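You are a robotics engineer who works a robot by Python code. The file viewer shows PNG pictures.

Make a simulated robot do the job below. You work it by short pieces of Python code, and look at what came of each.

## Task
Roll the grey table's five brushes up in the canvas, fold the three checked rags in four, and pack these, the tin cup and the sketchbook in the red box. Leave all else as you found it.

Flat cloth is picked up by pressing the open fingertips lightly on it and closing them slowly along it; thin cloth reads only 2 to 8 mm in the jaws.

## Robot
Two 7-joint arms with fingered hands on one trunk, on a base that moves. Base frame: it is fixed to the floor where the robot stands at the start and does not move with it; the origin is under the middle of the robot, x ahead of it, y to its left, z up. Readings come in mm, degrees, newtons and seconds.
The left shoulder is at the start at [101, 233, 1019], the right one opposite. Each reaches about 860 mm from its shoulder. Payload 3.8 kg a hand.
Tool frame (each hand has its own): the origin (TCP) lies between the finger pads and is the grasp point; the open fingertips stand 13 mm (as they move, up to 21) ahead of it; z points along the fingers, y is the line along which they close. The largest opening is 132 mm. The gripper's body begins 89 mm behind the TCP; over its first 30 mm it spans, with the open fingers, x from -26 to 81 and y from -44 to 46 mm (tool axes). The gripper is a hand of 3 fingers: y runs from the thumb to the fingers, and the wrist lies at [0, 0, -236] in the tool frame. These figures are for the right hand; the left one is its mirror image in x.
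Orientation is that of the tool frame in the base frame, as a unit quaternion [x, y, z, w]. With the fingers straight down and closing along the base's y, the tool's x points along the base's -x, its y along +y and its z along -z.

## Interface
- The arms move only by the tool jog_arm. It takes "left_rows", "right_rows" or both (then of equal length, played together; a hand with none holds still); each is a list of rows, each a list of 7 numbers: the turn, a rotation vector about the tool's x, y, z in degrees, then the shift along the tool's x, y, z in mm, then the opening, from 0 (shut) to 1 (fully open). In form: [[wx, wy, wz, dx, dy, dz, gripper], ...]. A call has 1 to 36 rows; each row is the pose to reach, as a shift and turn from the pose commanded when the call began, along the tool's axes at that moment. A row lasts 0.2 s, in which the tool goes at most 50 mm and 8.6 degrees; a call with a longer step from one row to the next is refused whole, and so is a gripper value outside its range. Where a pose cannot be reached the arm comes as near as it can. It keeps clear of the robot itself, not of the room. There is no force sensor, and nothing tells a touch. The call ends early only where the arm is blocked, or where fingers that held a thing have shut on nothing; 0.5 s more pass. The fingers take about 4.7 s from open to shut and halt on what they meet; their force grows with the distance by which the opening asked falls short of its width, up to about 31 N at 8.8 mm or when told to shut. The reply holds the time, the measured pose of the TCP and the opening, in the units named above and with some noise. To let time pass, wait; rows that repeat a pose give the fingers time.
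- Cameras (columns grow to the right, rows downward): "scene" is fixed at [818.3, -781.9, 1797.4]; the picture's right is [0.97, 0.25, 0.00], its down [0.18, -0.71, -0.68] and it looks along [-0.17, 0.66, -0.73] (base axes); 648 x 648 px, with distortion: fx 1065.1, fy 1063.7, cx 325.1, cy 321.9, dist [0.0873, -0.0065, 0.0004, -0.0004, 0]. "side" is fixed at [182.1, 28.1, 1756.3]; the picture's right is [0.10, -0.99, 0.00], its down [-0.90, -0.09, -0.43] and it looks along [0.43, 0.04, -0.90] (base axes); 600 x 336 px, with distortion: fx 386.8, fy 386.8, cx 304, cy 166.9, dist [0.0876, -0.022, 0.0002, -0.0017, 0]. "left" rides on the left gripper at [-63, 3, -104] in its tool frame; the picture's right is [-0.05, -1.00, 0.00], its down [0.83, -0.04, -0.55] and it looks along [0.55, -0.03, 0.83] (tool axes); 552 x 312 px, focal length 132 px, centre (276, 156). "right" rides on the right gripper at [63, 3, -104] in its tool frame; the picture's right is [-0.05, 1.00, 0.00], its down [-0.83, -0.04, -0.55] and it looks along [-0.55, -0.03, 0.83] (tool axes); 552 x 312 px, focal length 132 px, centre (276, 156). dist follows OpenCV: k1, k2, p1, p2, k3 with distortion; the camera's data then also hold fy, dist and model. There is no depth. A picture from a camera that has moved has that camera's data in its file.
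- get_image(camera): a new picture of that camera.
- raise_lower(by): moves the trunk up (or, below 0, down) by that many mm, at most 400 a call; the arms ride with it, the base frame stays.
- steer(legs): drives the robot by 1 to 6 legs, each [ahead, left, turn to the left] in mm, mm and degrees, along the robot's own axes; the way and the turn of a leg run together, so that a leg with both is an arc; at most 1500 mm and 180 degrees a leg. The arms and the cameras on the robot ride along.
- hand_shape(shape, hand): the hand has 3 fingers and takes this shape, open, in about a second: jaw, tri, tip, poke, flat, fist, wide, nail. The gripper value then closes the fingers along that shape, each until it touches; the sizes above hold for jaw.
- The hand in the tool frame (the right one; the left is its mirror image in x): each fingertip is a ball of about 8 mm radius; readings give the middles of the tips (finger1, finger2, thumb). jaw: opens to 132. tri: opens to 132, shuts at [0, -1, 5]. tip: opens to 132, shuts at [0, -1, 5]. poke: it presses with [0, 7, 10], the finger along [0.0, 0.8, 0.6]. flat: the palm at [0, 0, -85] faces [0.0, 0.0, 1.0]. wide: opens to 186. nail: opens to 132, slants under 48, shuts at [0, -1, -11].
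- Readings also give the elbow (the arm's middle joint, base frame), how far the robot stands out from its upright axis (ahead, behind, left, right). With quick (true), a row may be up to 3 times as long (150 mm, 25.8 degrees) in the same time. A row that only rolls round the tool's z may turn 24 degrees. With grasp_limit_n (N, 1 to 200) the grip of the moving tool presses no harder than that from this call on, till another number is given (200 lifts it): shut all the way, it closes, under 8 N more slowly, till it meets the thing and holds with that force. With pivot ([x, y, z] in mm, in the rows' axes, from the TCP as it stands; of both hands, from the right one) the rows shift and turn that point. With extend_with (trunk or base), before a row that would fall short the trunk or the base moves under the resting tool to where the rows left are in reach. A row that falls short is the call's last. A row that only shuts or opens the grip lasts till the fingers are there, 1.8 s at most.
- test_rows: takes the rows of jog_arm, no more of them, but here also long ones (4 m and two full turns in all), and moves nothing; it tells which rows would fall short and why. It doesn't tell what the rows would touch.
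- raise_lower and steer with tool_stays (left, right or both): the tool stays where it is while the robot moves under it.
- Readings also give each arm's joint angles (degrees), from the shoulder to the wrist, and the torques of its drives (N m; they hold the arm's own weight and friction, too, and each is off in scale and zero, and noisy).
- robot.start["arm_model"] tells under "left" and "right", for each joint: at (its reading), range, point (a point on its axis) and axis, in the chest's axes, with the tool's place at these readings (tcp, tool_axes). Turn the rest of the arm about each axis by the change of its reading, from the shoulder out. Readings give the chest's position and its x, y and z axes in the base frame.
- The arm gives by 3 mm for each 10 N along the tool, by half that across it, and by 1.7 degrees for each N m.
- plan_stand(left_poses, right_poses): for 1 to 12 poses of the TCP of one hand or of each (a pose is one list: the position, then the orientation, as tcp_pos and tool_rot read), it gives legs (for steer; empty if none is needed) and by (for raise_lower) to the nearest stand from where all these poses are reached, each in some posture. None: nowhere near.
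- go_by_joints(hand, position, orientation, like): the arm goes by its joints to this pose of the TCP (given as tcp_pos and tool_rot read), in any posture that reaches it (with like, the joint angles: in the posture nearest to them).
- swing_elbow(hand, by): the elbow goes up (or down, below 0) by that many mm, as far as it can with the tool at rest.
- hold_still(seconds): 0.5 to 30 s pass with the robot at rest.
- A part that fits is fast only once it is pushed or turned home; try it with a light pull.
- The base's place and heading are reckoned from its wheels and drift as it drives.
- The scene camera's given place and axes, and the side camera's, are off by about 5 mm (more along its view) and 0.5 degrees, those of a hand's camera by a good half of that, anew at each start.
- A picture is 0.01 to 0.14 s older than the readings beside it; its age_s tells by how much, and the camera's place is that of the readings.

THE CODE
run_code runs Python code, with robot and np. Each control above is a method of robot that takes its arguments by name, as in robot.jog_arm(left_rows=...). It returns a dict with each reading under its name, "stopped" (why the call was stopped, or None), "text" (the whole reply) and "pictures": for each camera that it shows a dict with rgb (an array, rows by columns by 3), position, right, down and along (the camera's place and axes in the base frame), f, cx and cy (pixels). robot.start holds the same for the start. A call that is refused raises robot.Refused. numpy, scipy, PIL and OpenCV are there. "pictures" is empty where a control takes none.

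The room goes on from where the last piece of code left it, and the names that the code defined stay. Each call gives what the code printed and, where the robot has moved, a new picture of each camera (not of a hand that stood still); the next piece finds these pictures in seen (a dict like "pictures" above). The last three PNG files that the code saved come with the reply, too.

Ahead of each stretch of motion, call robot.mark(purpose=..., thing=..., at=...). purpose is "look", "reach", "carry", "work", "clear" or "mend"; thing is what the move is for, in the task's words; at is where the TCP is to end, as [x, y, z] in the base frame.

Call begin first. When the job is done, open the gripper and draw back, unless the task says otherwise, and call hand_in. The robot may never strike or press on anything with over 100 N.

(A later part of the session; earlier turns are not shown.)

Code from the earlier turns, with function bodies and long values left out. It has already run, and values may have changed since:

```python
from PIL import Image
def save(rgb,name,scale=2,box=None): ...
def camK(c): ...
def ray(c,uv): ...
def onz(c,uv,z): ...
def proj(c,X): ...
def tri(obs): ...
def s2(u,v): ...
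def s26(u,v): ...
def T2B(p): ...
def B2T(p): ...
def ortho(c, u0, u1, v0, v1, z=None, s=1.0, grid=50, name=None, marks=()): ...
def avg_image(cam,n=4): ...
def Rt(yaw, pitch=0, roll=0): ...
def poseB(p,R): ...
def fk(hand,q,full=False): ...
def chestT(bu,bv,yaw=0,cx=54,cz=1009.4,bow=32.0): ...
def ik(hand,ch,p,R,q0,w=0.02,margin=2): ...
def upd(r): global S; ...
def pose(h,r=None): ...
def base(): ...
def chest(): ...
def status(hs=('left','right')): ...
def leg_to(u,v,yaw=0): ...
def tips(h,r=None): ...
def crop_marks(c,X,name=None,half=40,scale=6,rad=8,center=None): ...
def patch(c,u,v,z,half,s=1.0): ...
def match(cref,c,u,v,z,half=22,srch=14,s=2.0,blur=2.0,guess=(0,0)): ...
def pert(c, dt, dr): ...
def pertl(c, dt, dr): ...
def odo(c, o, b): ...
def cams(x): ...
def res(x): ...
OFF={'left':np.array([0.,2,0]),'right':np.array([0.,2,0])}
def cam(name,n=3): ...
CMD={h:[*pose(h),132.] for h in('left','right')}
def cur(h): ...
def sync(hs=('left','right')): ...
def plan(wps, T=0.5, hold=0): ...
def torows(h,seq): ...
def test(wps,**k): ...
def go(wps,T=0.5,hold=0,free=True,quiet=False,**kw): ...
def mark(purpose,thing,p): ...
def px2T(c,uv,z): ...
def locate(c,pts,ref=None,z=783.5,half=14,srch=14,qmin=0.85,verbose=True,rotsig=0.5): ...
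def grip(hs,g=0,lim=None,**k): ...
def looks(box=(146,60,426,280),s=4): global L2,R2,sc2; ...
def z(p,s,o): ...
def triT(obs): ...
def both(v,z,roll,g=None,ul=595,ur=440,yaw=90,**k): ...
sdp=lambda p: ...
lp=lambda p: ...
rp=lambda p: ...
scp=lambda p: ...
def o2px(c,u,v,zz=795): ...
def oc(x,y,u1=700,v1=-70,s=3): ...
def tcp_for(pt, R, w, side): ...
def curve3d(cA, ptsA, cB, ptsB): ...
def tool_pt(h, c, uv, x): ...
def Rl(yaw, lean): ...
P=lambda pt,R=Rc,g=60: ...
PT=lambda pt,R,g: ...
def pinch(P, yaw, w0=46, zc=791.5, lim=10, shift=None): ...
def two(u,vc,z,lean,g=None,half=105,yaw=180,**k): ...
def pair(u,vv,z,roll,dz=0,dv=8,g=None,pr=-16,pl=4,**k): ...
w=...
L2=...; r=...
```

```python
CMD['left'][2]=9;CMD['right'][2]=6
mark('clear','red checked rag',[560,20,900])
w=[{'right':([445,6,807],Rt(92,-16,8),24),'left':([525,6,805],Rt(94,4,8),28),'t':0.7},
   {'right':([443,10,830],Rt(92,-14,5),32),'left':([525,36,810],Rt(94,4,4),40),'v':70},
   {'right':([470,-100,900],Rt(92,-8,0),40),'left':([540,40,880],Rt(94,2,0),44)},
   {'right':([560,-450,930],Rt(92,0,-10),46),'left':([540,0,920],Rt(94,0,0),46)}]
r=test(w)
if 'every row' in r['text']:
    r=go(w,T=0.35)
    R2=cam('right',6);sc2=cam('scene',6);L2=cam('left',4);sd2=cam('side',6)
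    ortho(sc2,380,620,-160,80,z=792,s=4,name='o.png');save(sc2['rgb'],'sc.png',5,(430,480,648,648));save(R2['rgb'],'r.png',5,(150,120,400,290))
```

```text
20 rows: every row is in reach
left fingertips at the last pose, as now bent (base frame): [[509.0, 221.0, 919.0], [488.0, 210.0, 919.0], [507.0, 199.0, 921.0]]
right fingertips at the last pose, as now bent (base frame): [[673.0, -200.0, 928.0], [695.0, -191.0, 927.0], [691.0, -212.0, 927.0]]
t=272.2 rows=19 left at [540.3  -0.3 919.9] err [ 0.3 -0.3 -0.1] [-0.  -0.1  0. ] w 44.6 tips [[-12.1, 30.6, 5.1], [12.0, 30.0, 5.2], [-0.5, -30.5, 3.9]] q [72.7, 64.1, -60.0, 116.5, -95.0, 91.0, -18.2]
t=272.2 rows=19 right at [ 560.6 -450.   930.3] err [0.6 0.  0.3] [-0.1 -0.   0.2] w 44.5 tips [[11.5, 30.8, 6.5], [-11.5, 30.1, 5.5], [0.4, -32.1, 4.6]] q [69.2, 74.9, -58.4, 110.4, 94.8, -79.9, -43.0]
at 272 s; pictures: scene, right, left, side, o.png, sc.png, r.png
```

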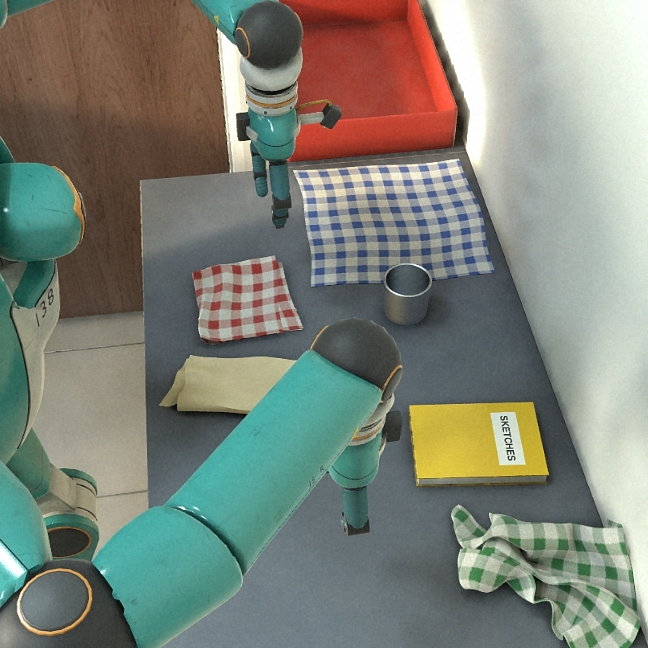

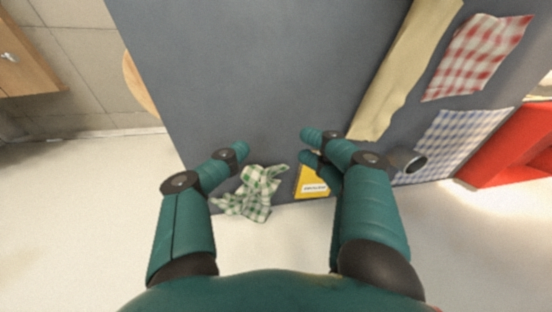

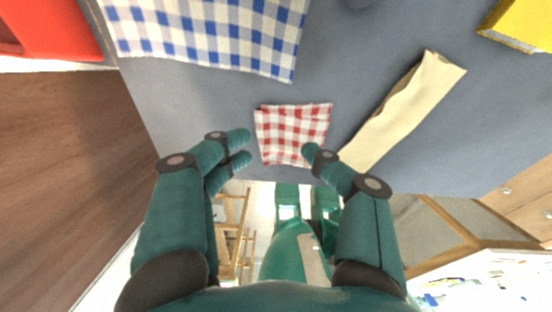

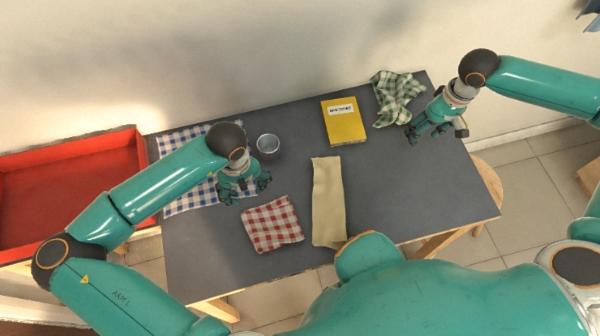

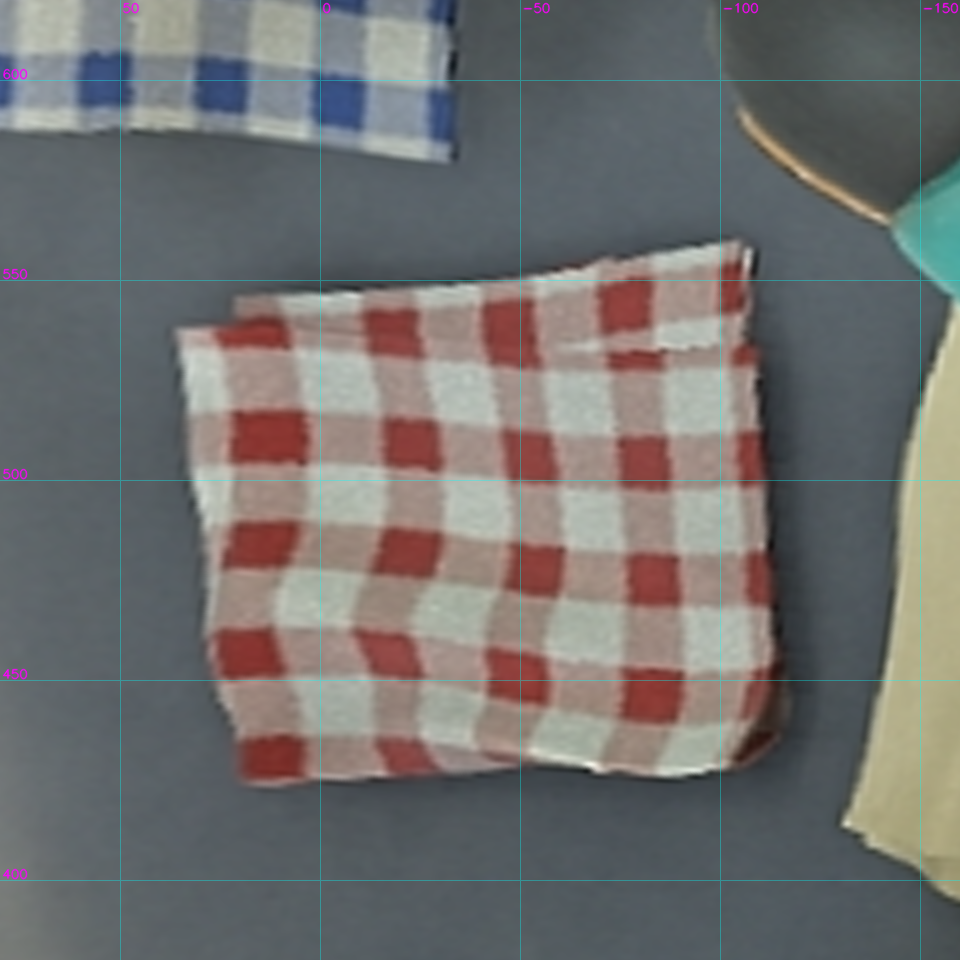

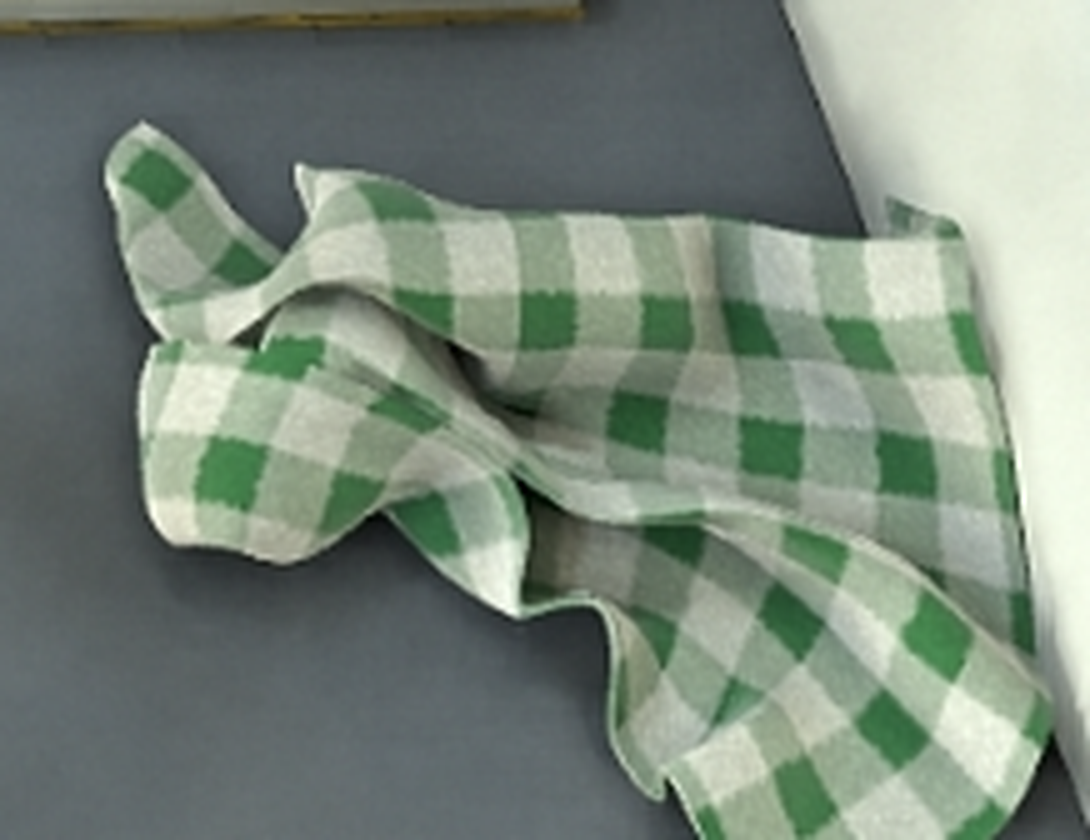

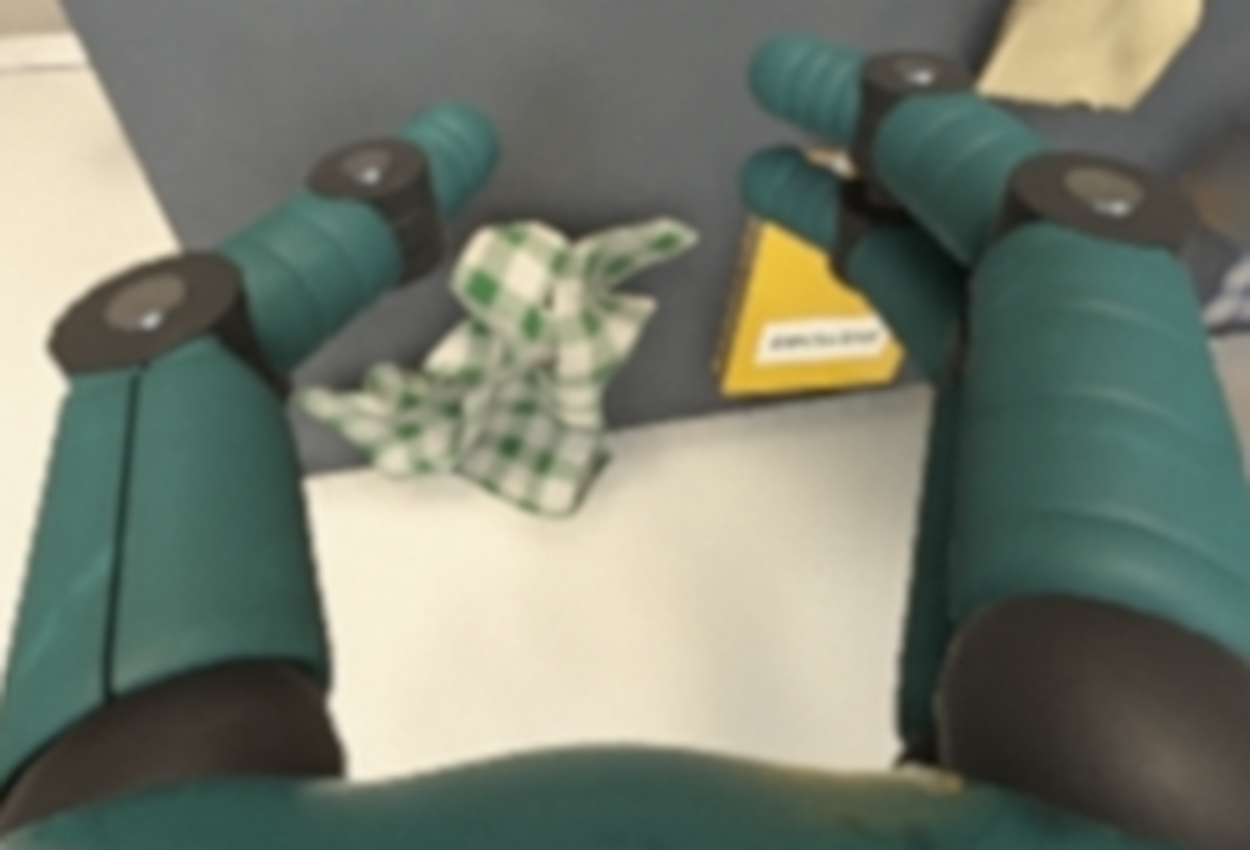

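```python
sd2=cam('side',16);sc2=cam('scene',12)
save(sd2['rgb'],'sd.png',14,(360,60,440,135))
ortho(sc2,660,880,-620,-370,z=795,s=4.5,name='os.png');ortho(sd2,660,880,-620,-370,z=795,s=4.5,name='od.png');
```

```text
at 272 s; pictures: sd.png, os.png, od.png
```

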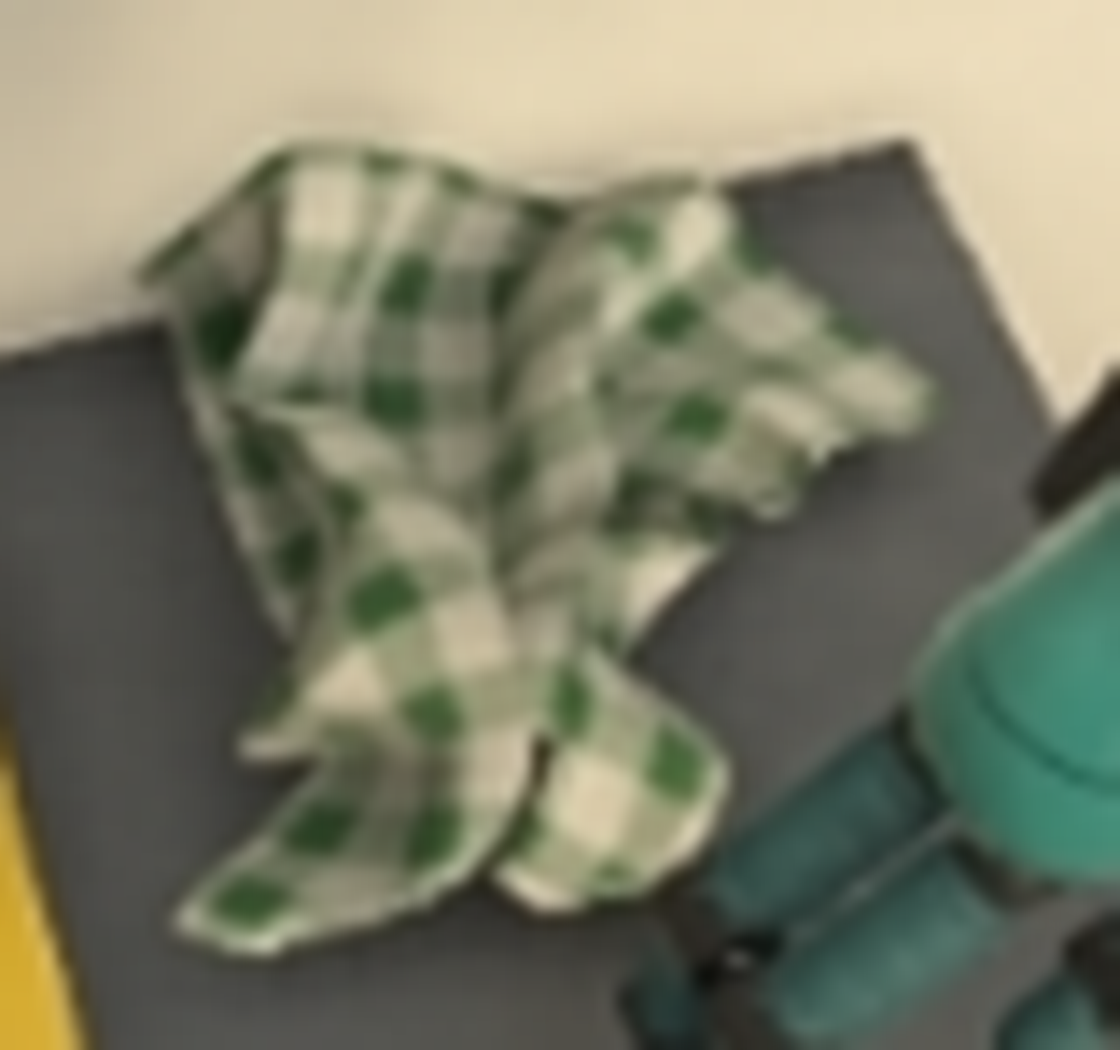

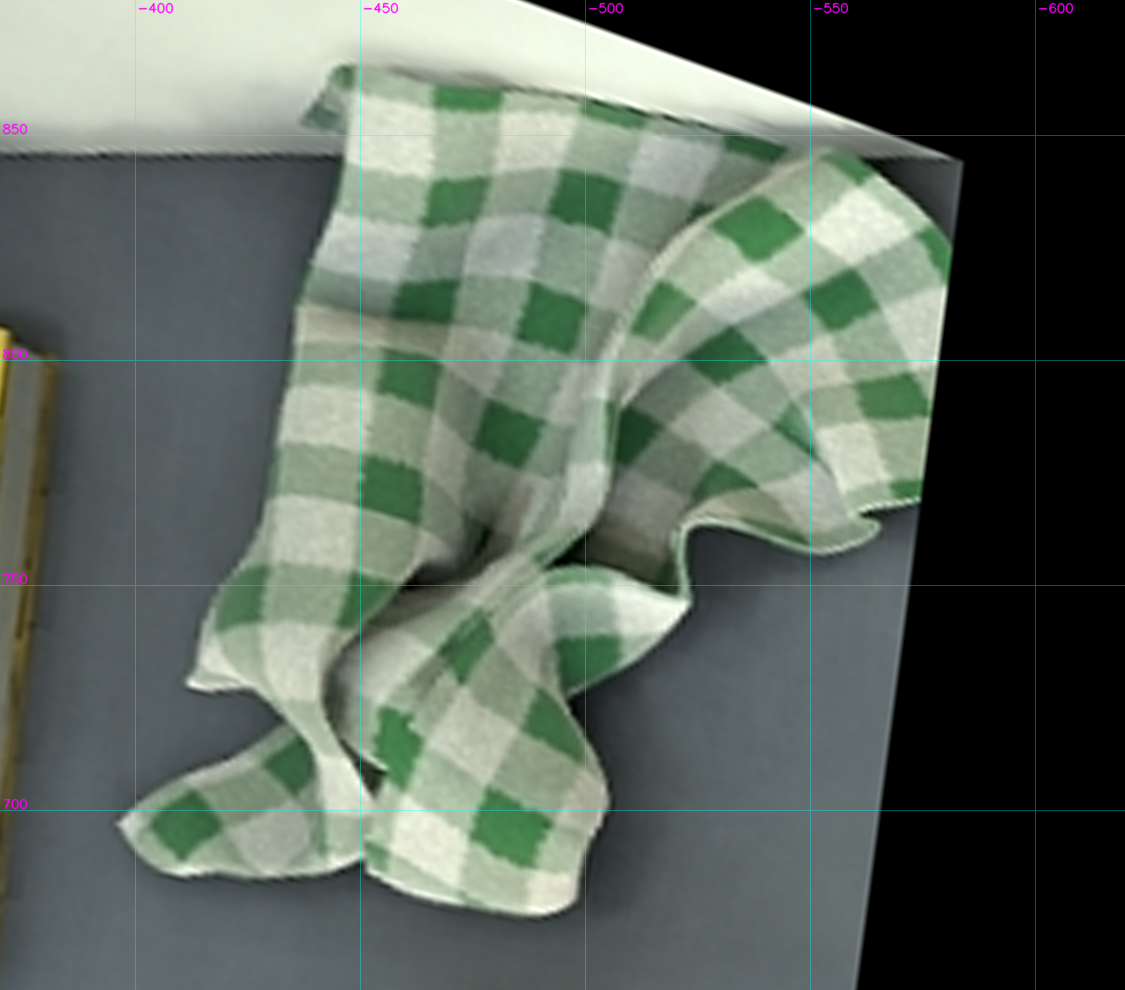

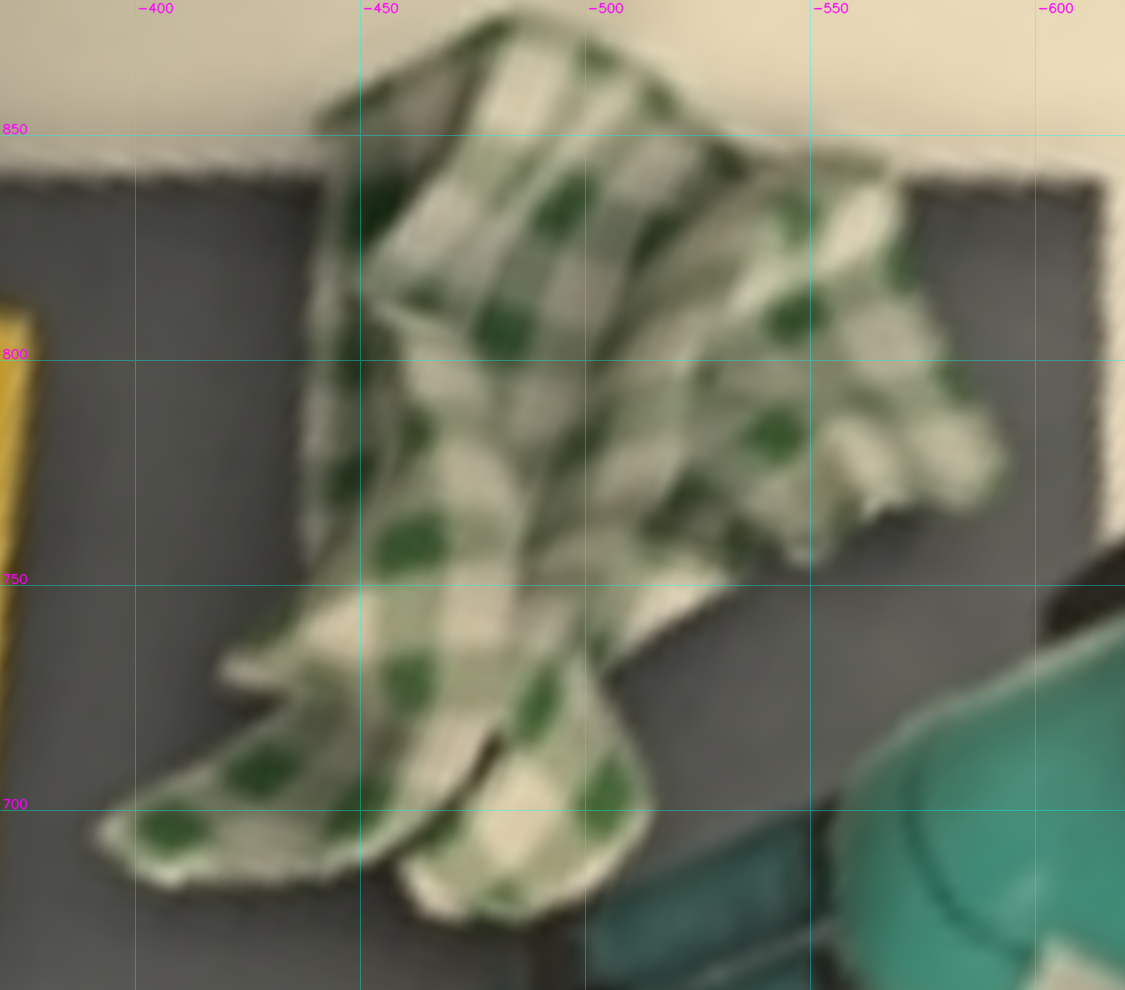

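```python
def osz(x,y,c): return o2px(c,880-y/4.5,-370-x/4.5,795)
F={'C3 tip':((120,824),(95,832),(697,238)),'C3 sq':((183,825),(170,828),(662,240)),'sq2':((290,765),(262,772),None),'M1 point':((188,683),(220,665),(655,302)),'C1':((303,123),(315,125),(607,457)),'C4?':((690,602),(735,580),(424,370)),'lobe sq':((510,828),(605,800),(483,290)),'lobe sq2':((397,740),(537,705),(535,325)),'C2':(None,(1003,465),(298,398))}
for k,(a,b,c) in F.items():
    obs=([(sc2,osz(*a,sc2))] if a else [])+[(sd2,np.array(osz(*b,sd2))-[0.5,0])]+([(R2,z(c,5,(150,120)))] if c else [])
    X,e=triT(obs);print(k,X.round(0),np.round(e,1))
```

```text
C3 tip [ 699. -393.  788.] [1.  1.  1.7]
C3 sq [ 698. -410.  790.] [1.8 1.5 2.9]
sq2 [ 712. -430.  788.] [0.6 0.6]
M1 point [ 728. -416.  801.] [1.4 1.7 1.8]
C1 [ 852. -441.  797.] [2.3 2.8 4.6]
C4? [ 744. -529.  806.] [1.3 2.6 2.6]
lobe sq [ 692. -495.  815.] [0.5 1.3 1.6]
lobe sq2 [ 708. -475.  824.] [0.5 0.8 0.9]
C2 [ 795. -609.  767.] [1.9 1.9]
at 272 s; pictures: none, as the robot has not moved
```

```python
Rg1=Rl(115,-14)
mark('reach','green checked rag',PT([700,-413,795],Rg1,22)[0])
w=[{'right':PT([690,-415,850],Rg1,22)},{'right':PT([700,-413,797],Rg1,22),'v':90}]
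r=test(w+[{'right':PT([520,-400,788],Rg1,22)},{'right':PT([420,-310,788],Rg1,22)}])
if 'every row' in r['text']:
    r=go(w,T=0.35)
    R2=cam('right',6);tr=B2T(tips('right'))-OFF['right'];print(tr)
    save(R2['rgb'],'r.png',4,(110,60,380,280));ortho(R2,640,800,-520,-350,z=788,s=5,marks=tr,name='o.png')
```

```text
17 rows: every row is in reach
right fingertips at the last pose, as now bent (base frame): [[462.0, -104.0, 799.0], [479.0, -87.0, 799.0], [515.0, -137.0, 786.0]]
t=274.4 rows=9 right at [ 692.5 -398.2  806.1] err [-0.4 -0.6 -0.3] [-0.1  0.2 -0.1] w 21.9 tips [[11.5, 18.9, 4.7], [-11.9, 18.4, 6.5], [0.6, -20.2, 3.2]] q [72.8, 41.0, -64.1, 56.3, 91.5, -79.6, -89.5]
[[ 673.8 -385.4  806.1]
 [ 695.1 -375.6  804.2]
 [ 699.8 -415.6  798.1]]
at 274 s; pictures: scene, right, side, r.png, o.png
```

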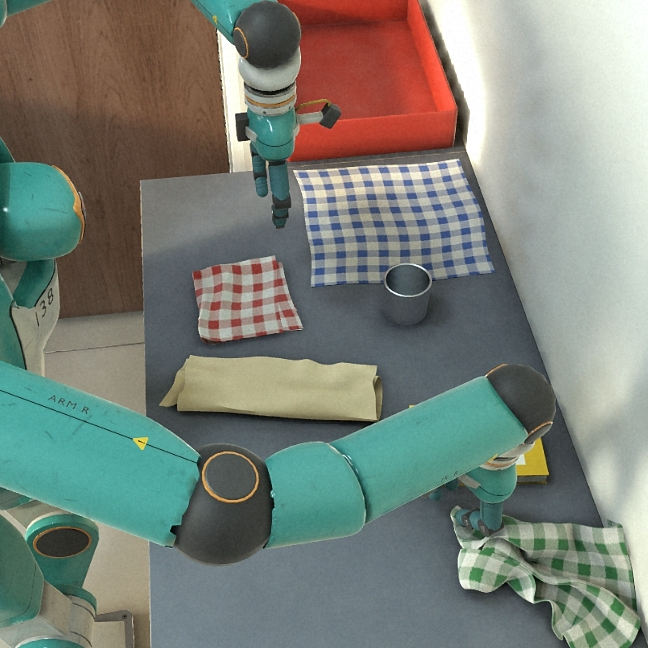

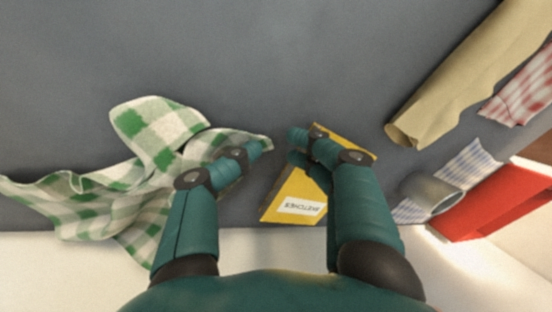

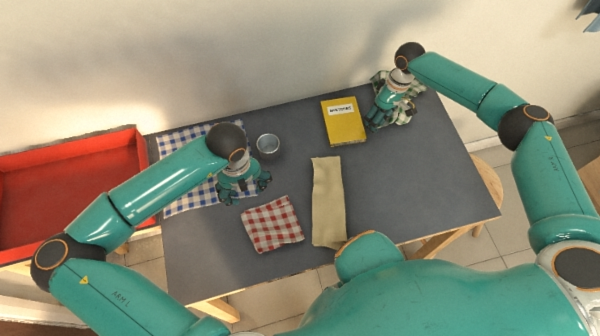

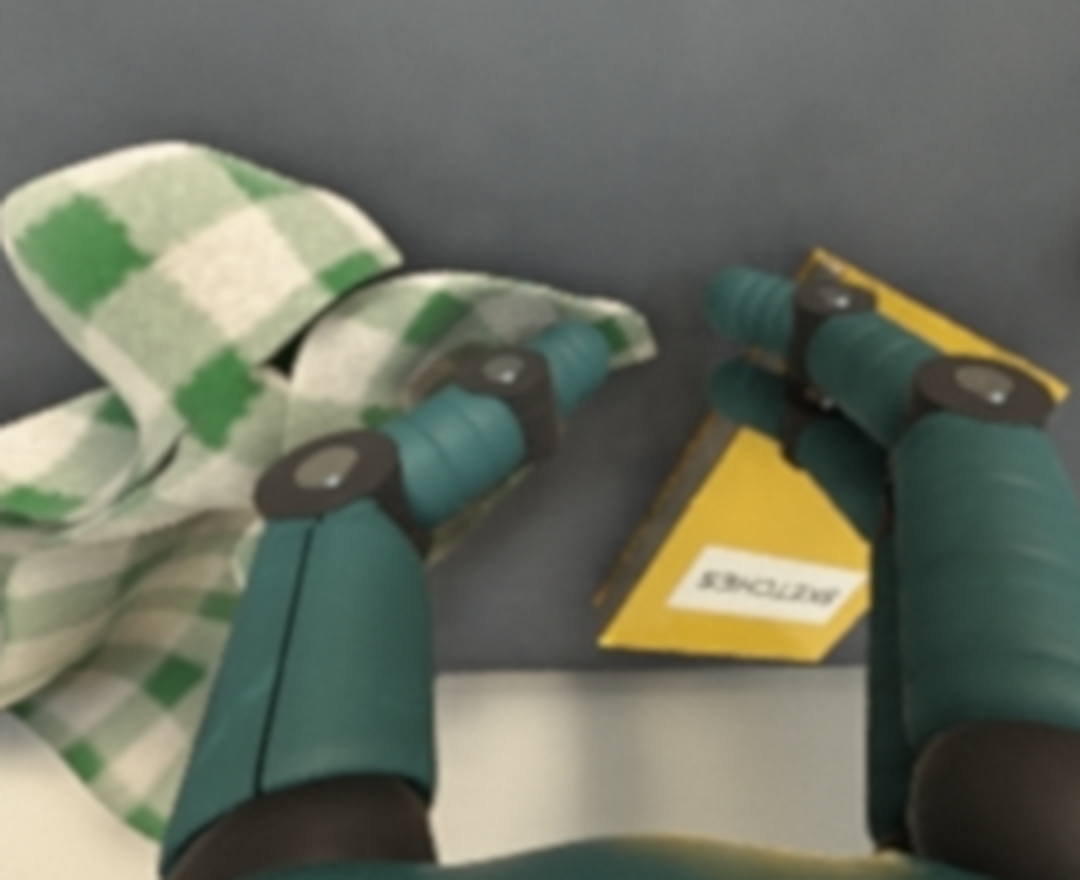

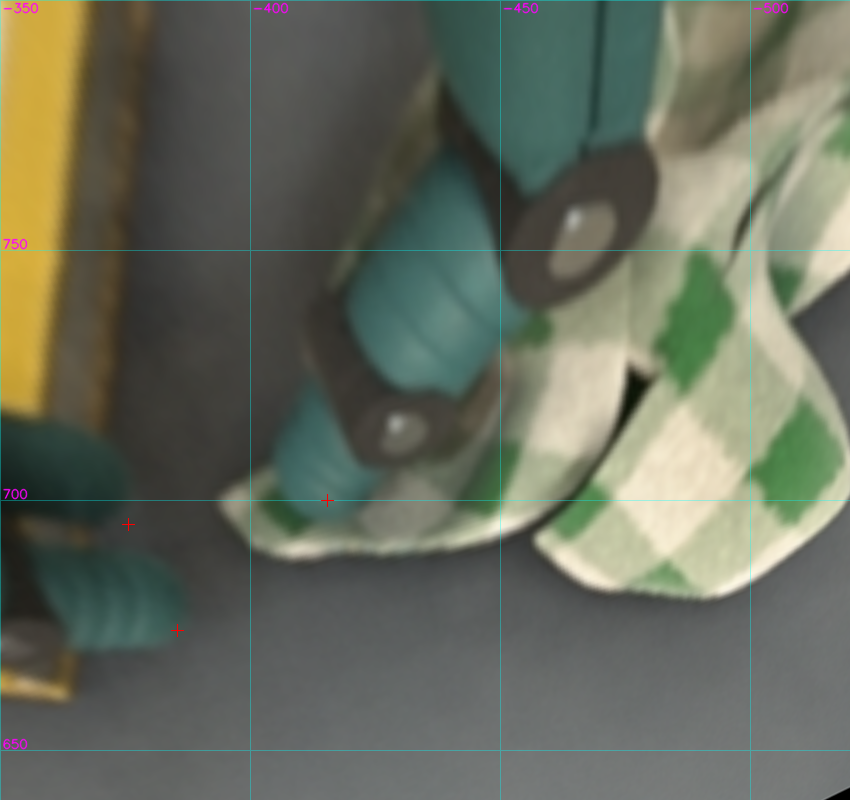

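```python
status()
cs=cam('side',3); cc=cam('scene',3); cr=cam('right',2)
ortho(cs,350,870,-650,260,z=784,s=1.2,grid=50,name='o_side.png')
ortho(cc,350,870,-650,260,z=784,s=1.2,grid=50,name='o_scene.png')
save(cr['rgb'],'r.png',2)
```

```text
t 274.4 base [ 139.4 -190.8   -0.4] chest [ 125.  -192.2 1177.3] bow 9.3 [-473.0, 9.0]
left [544.1   3.3 922.8] y [-0.07, 1.0, -0.0] z [0.0, -0.0, -1.0] w 44.6 q [72.6, 64.0, -60.0, 116.5, -95.1, 90.9, -18.2] tips [[-12.1, 30.6, 5.1], [12.0, 30.0, 5.2], [-0.5, -30.5, 3.9]]
right [ 693.5 -396.2  806.1] y [-0.41, 0.88, 0.24] z [-0.1, 0.22, -0.97] w 21.9 q [72.8, 41.0, -64.1, 56.3, 91.5, -79.6, -89.5] tips [[11.5, 18.9, 4.7], [-11.9, 18.4, 6.5], [0.6, -20.2, 3.2]]
at 274 s; pictures: o_side.png, o_scene.png, r.png
```

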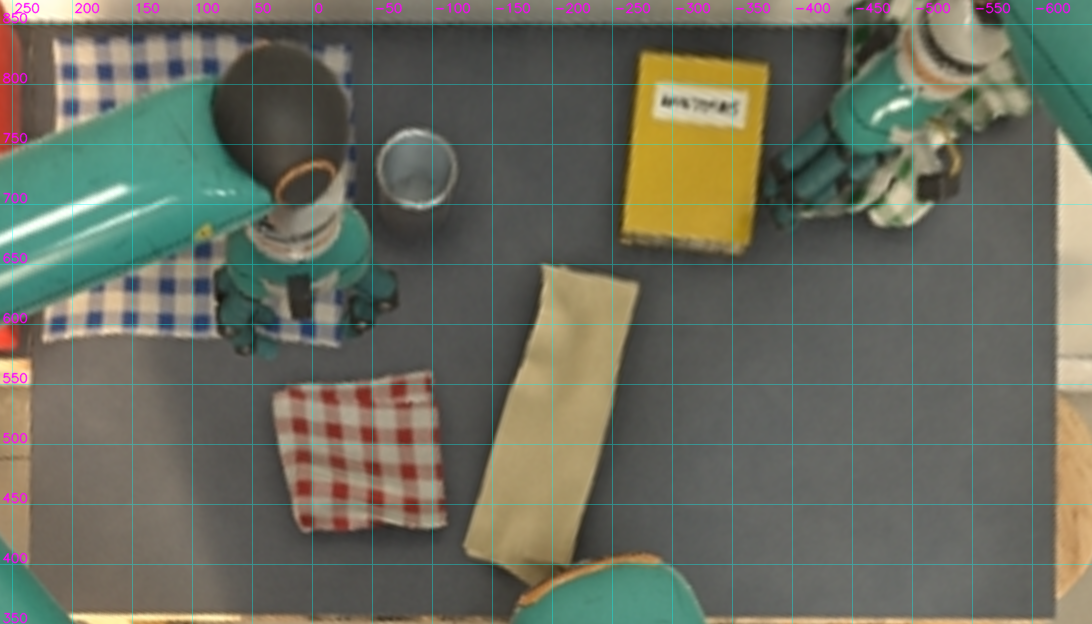

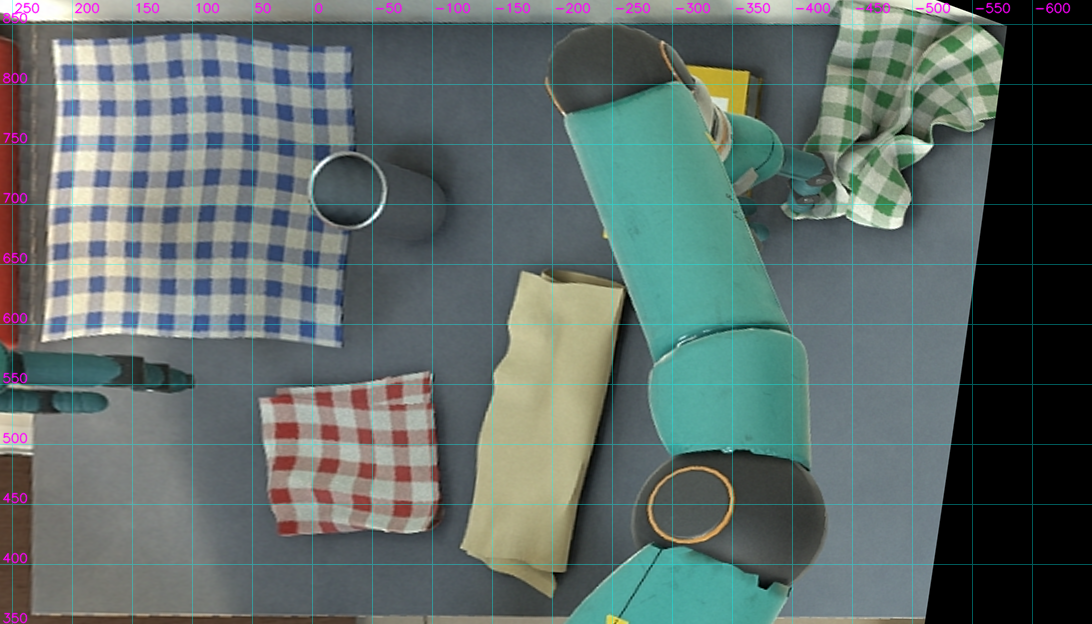

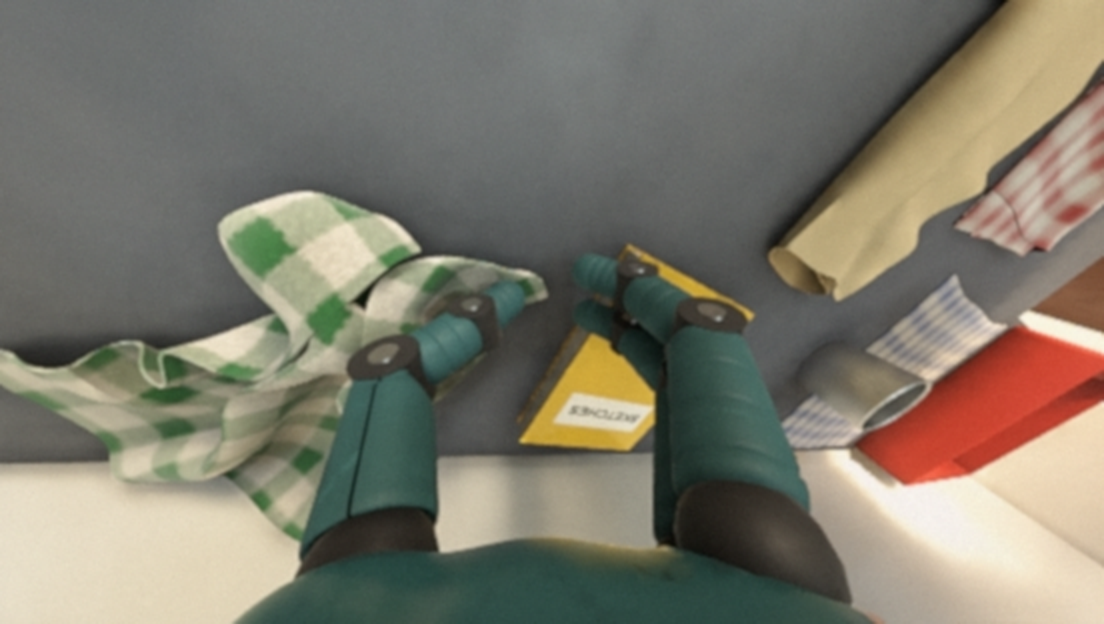

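```python
mark('work','green checked rag',[520,-400,790])
go([{'right':PT([700,-415,788],Rg1,22),'t':0.3}],T=0.2,free=False)
go([{'right':PT([640,-420,788],Rg1,22),'v':110},{'right':PT([530,-405,788],Rg1,22),'v':130}],T=0.3,free=False)
cs=cam('side',3); cc=cam('scene',3); cr=cam('right',2)
ortho(cs,350,870,-650,-100,z=784,s=1.6,grid=50,name='o_side.png')
ortho(cc,350,870,-650,-100,z=784,s=1.6,grid=50,name='o_scene.png')
save(cr['rgb'],'r.png',2)
```

```text
t=275.4 rows=3 right at [ 693.2 -399.4  798.9] err [0.3 0.3 1.5] [ 0.   0.1 -0.1] w 22.0 tips [[11.5, 18.9, 4.7], [-11.9, 18.4, 6.5], [-0.1, -19.5, 2.8]] q [72.3, 40.3, -64.2, 55.0, 91.2, -79.0, -90.4]
t=277.6 rows=9 right at [ 524.5 -389.2  800.6] err [1.7 0.5 3.2] [ 0.  -0.3 -0.2] w 21.7 tips [[11.5, 18.9, 4.7], [-11.9, 18.4, 6.5], [0.2, -20.6, 3.9]] q [60.6, 62.2, -66.6, 107.3, 84.6, -70.6, -60.8]
at 278 s; pictures: scene, right, side, o_side.png, o_scene.png, r.png
```

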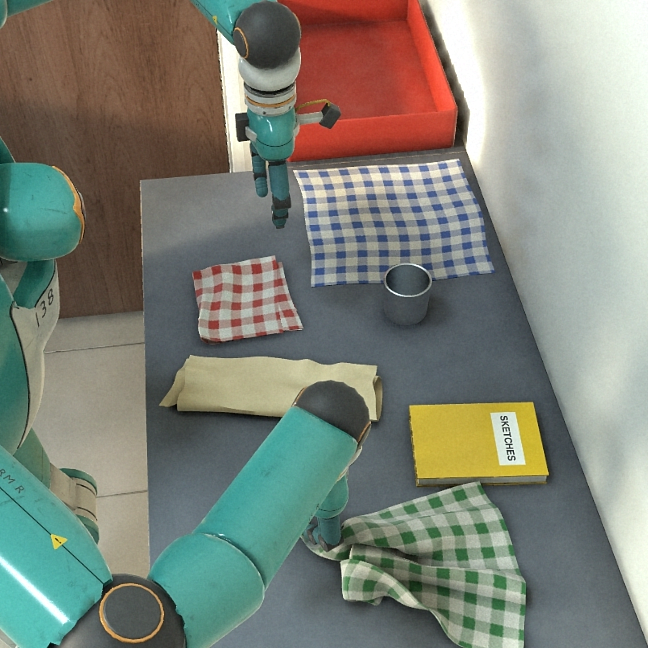

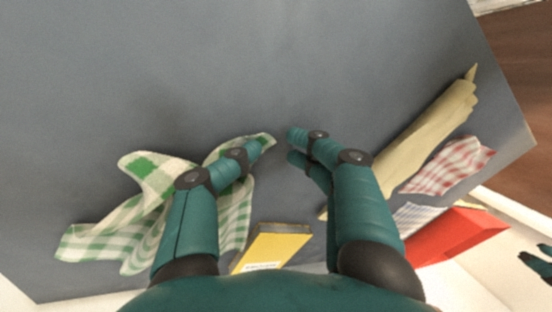

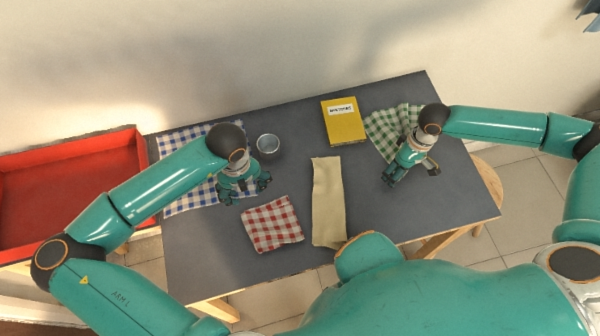

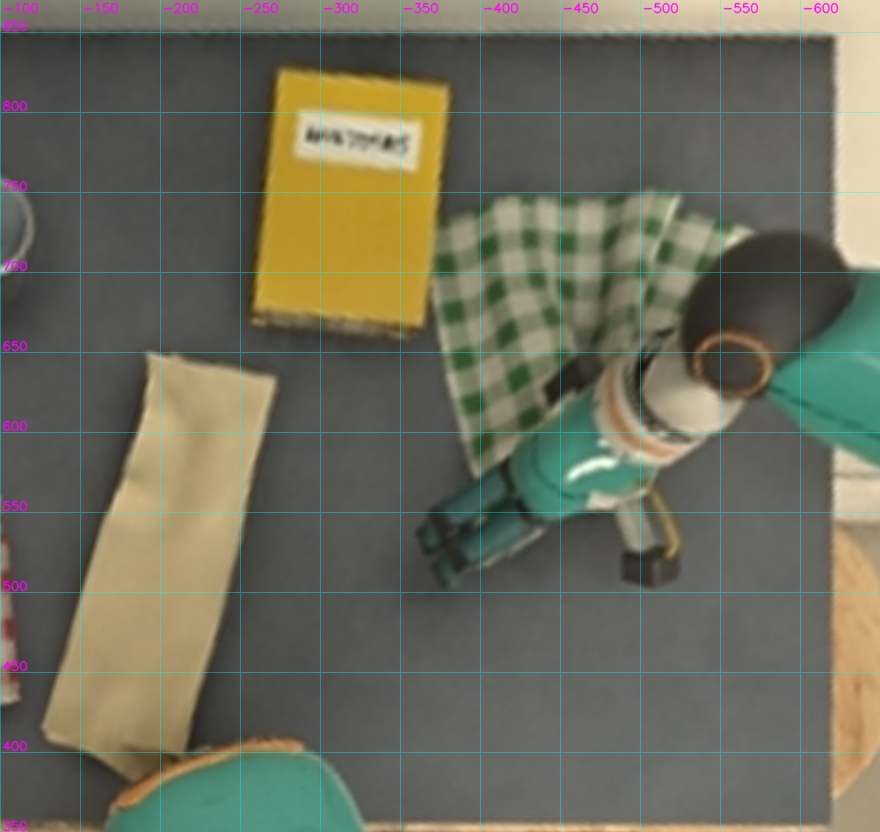

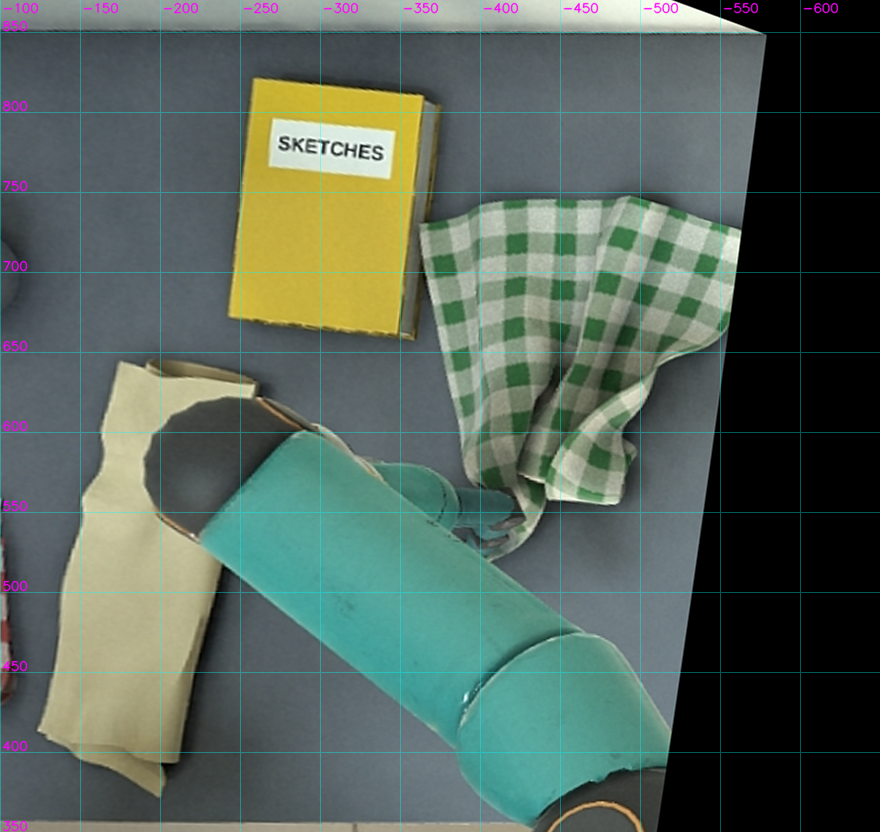

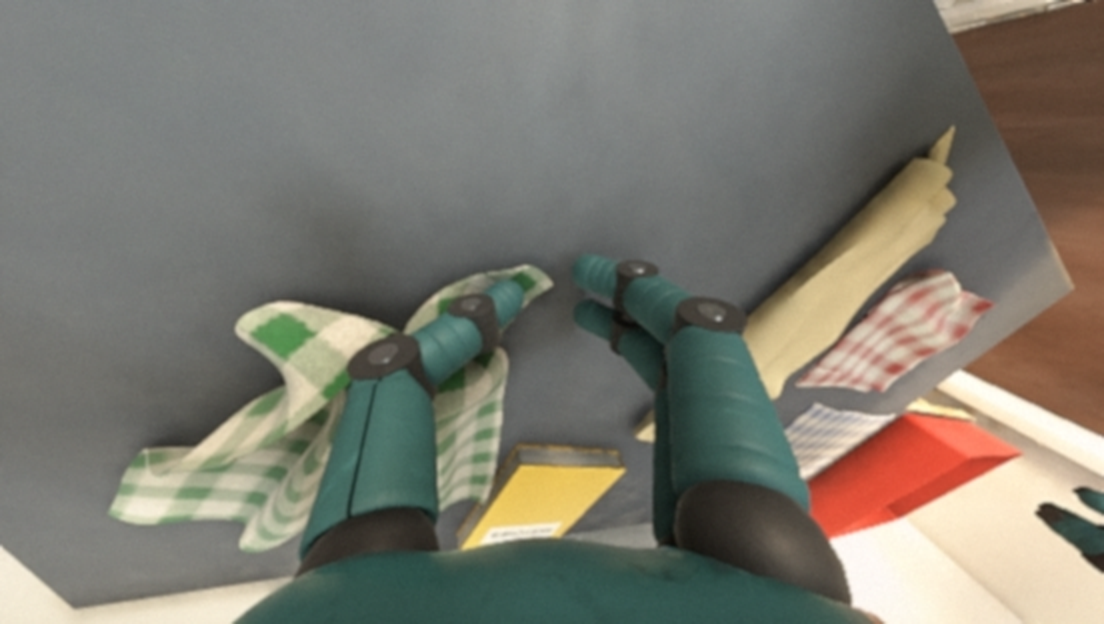

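```python
mark('work','green checked rag',[410,-290,790])
w=[{'right':PT([455,-392,788.5],Rg1,22),'v':120},{'right':PT([418,-350,788.5],Rg1,22),'v':120},{'right':PT([412,-302,788.5],Rg1,22),'v':120}]
print(test(w)['text'][:200])
go(w,T=0.3,free=False)
cs=cam('side',3); cc=cam('scene',3); cr=cam('right',2)
ortho(cs,350,870,-650,-100,z=784,s=1.6,grid=50,name='o_side.png')
ortho(cc,350,870,-650,-100,z=784,s=1.6,grid=50,name='o_scene.png')
save(cr['rgb'],'r.png',2)
```

```text
10 rows: every row is in reach
right fingertips at the last pose, as now bent (base frame): [[461.0, -107.0, 798.0], [477.0, -89.0, 797.0], [497.0, -124.0, 789.0]]
every row is in reach
right fingertips at the last pose, as now bent (base frame): [[461.0, -107.0, 798.0], [477.0, -89.0, 797.0], [497.0, -124.0, 789.0]]
t=279.7 rows=9 right at [ 405.9 -287.1  801.3] err [ 1.1 -0.4  3.4] [-0.2 -0.3 -0.1] w 21.7 tips [[11.5, 18.9, 4.7], [-11.9, 18.4, 6.5], [0.2, -20.6, 3.9]] q [59.4, 52.4, -71.7, 128.9, 67.8, -75.0, -29.0]
at 280 s; pictures: scene, right, side, o_side.png, o_scene.png, r.png
```

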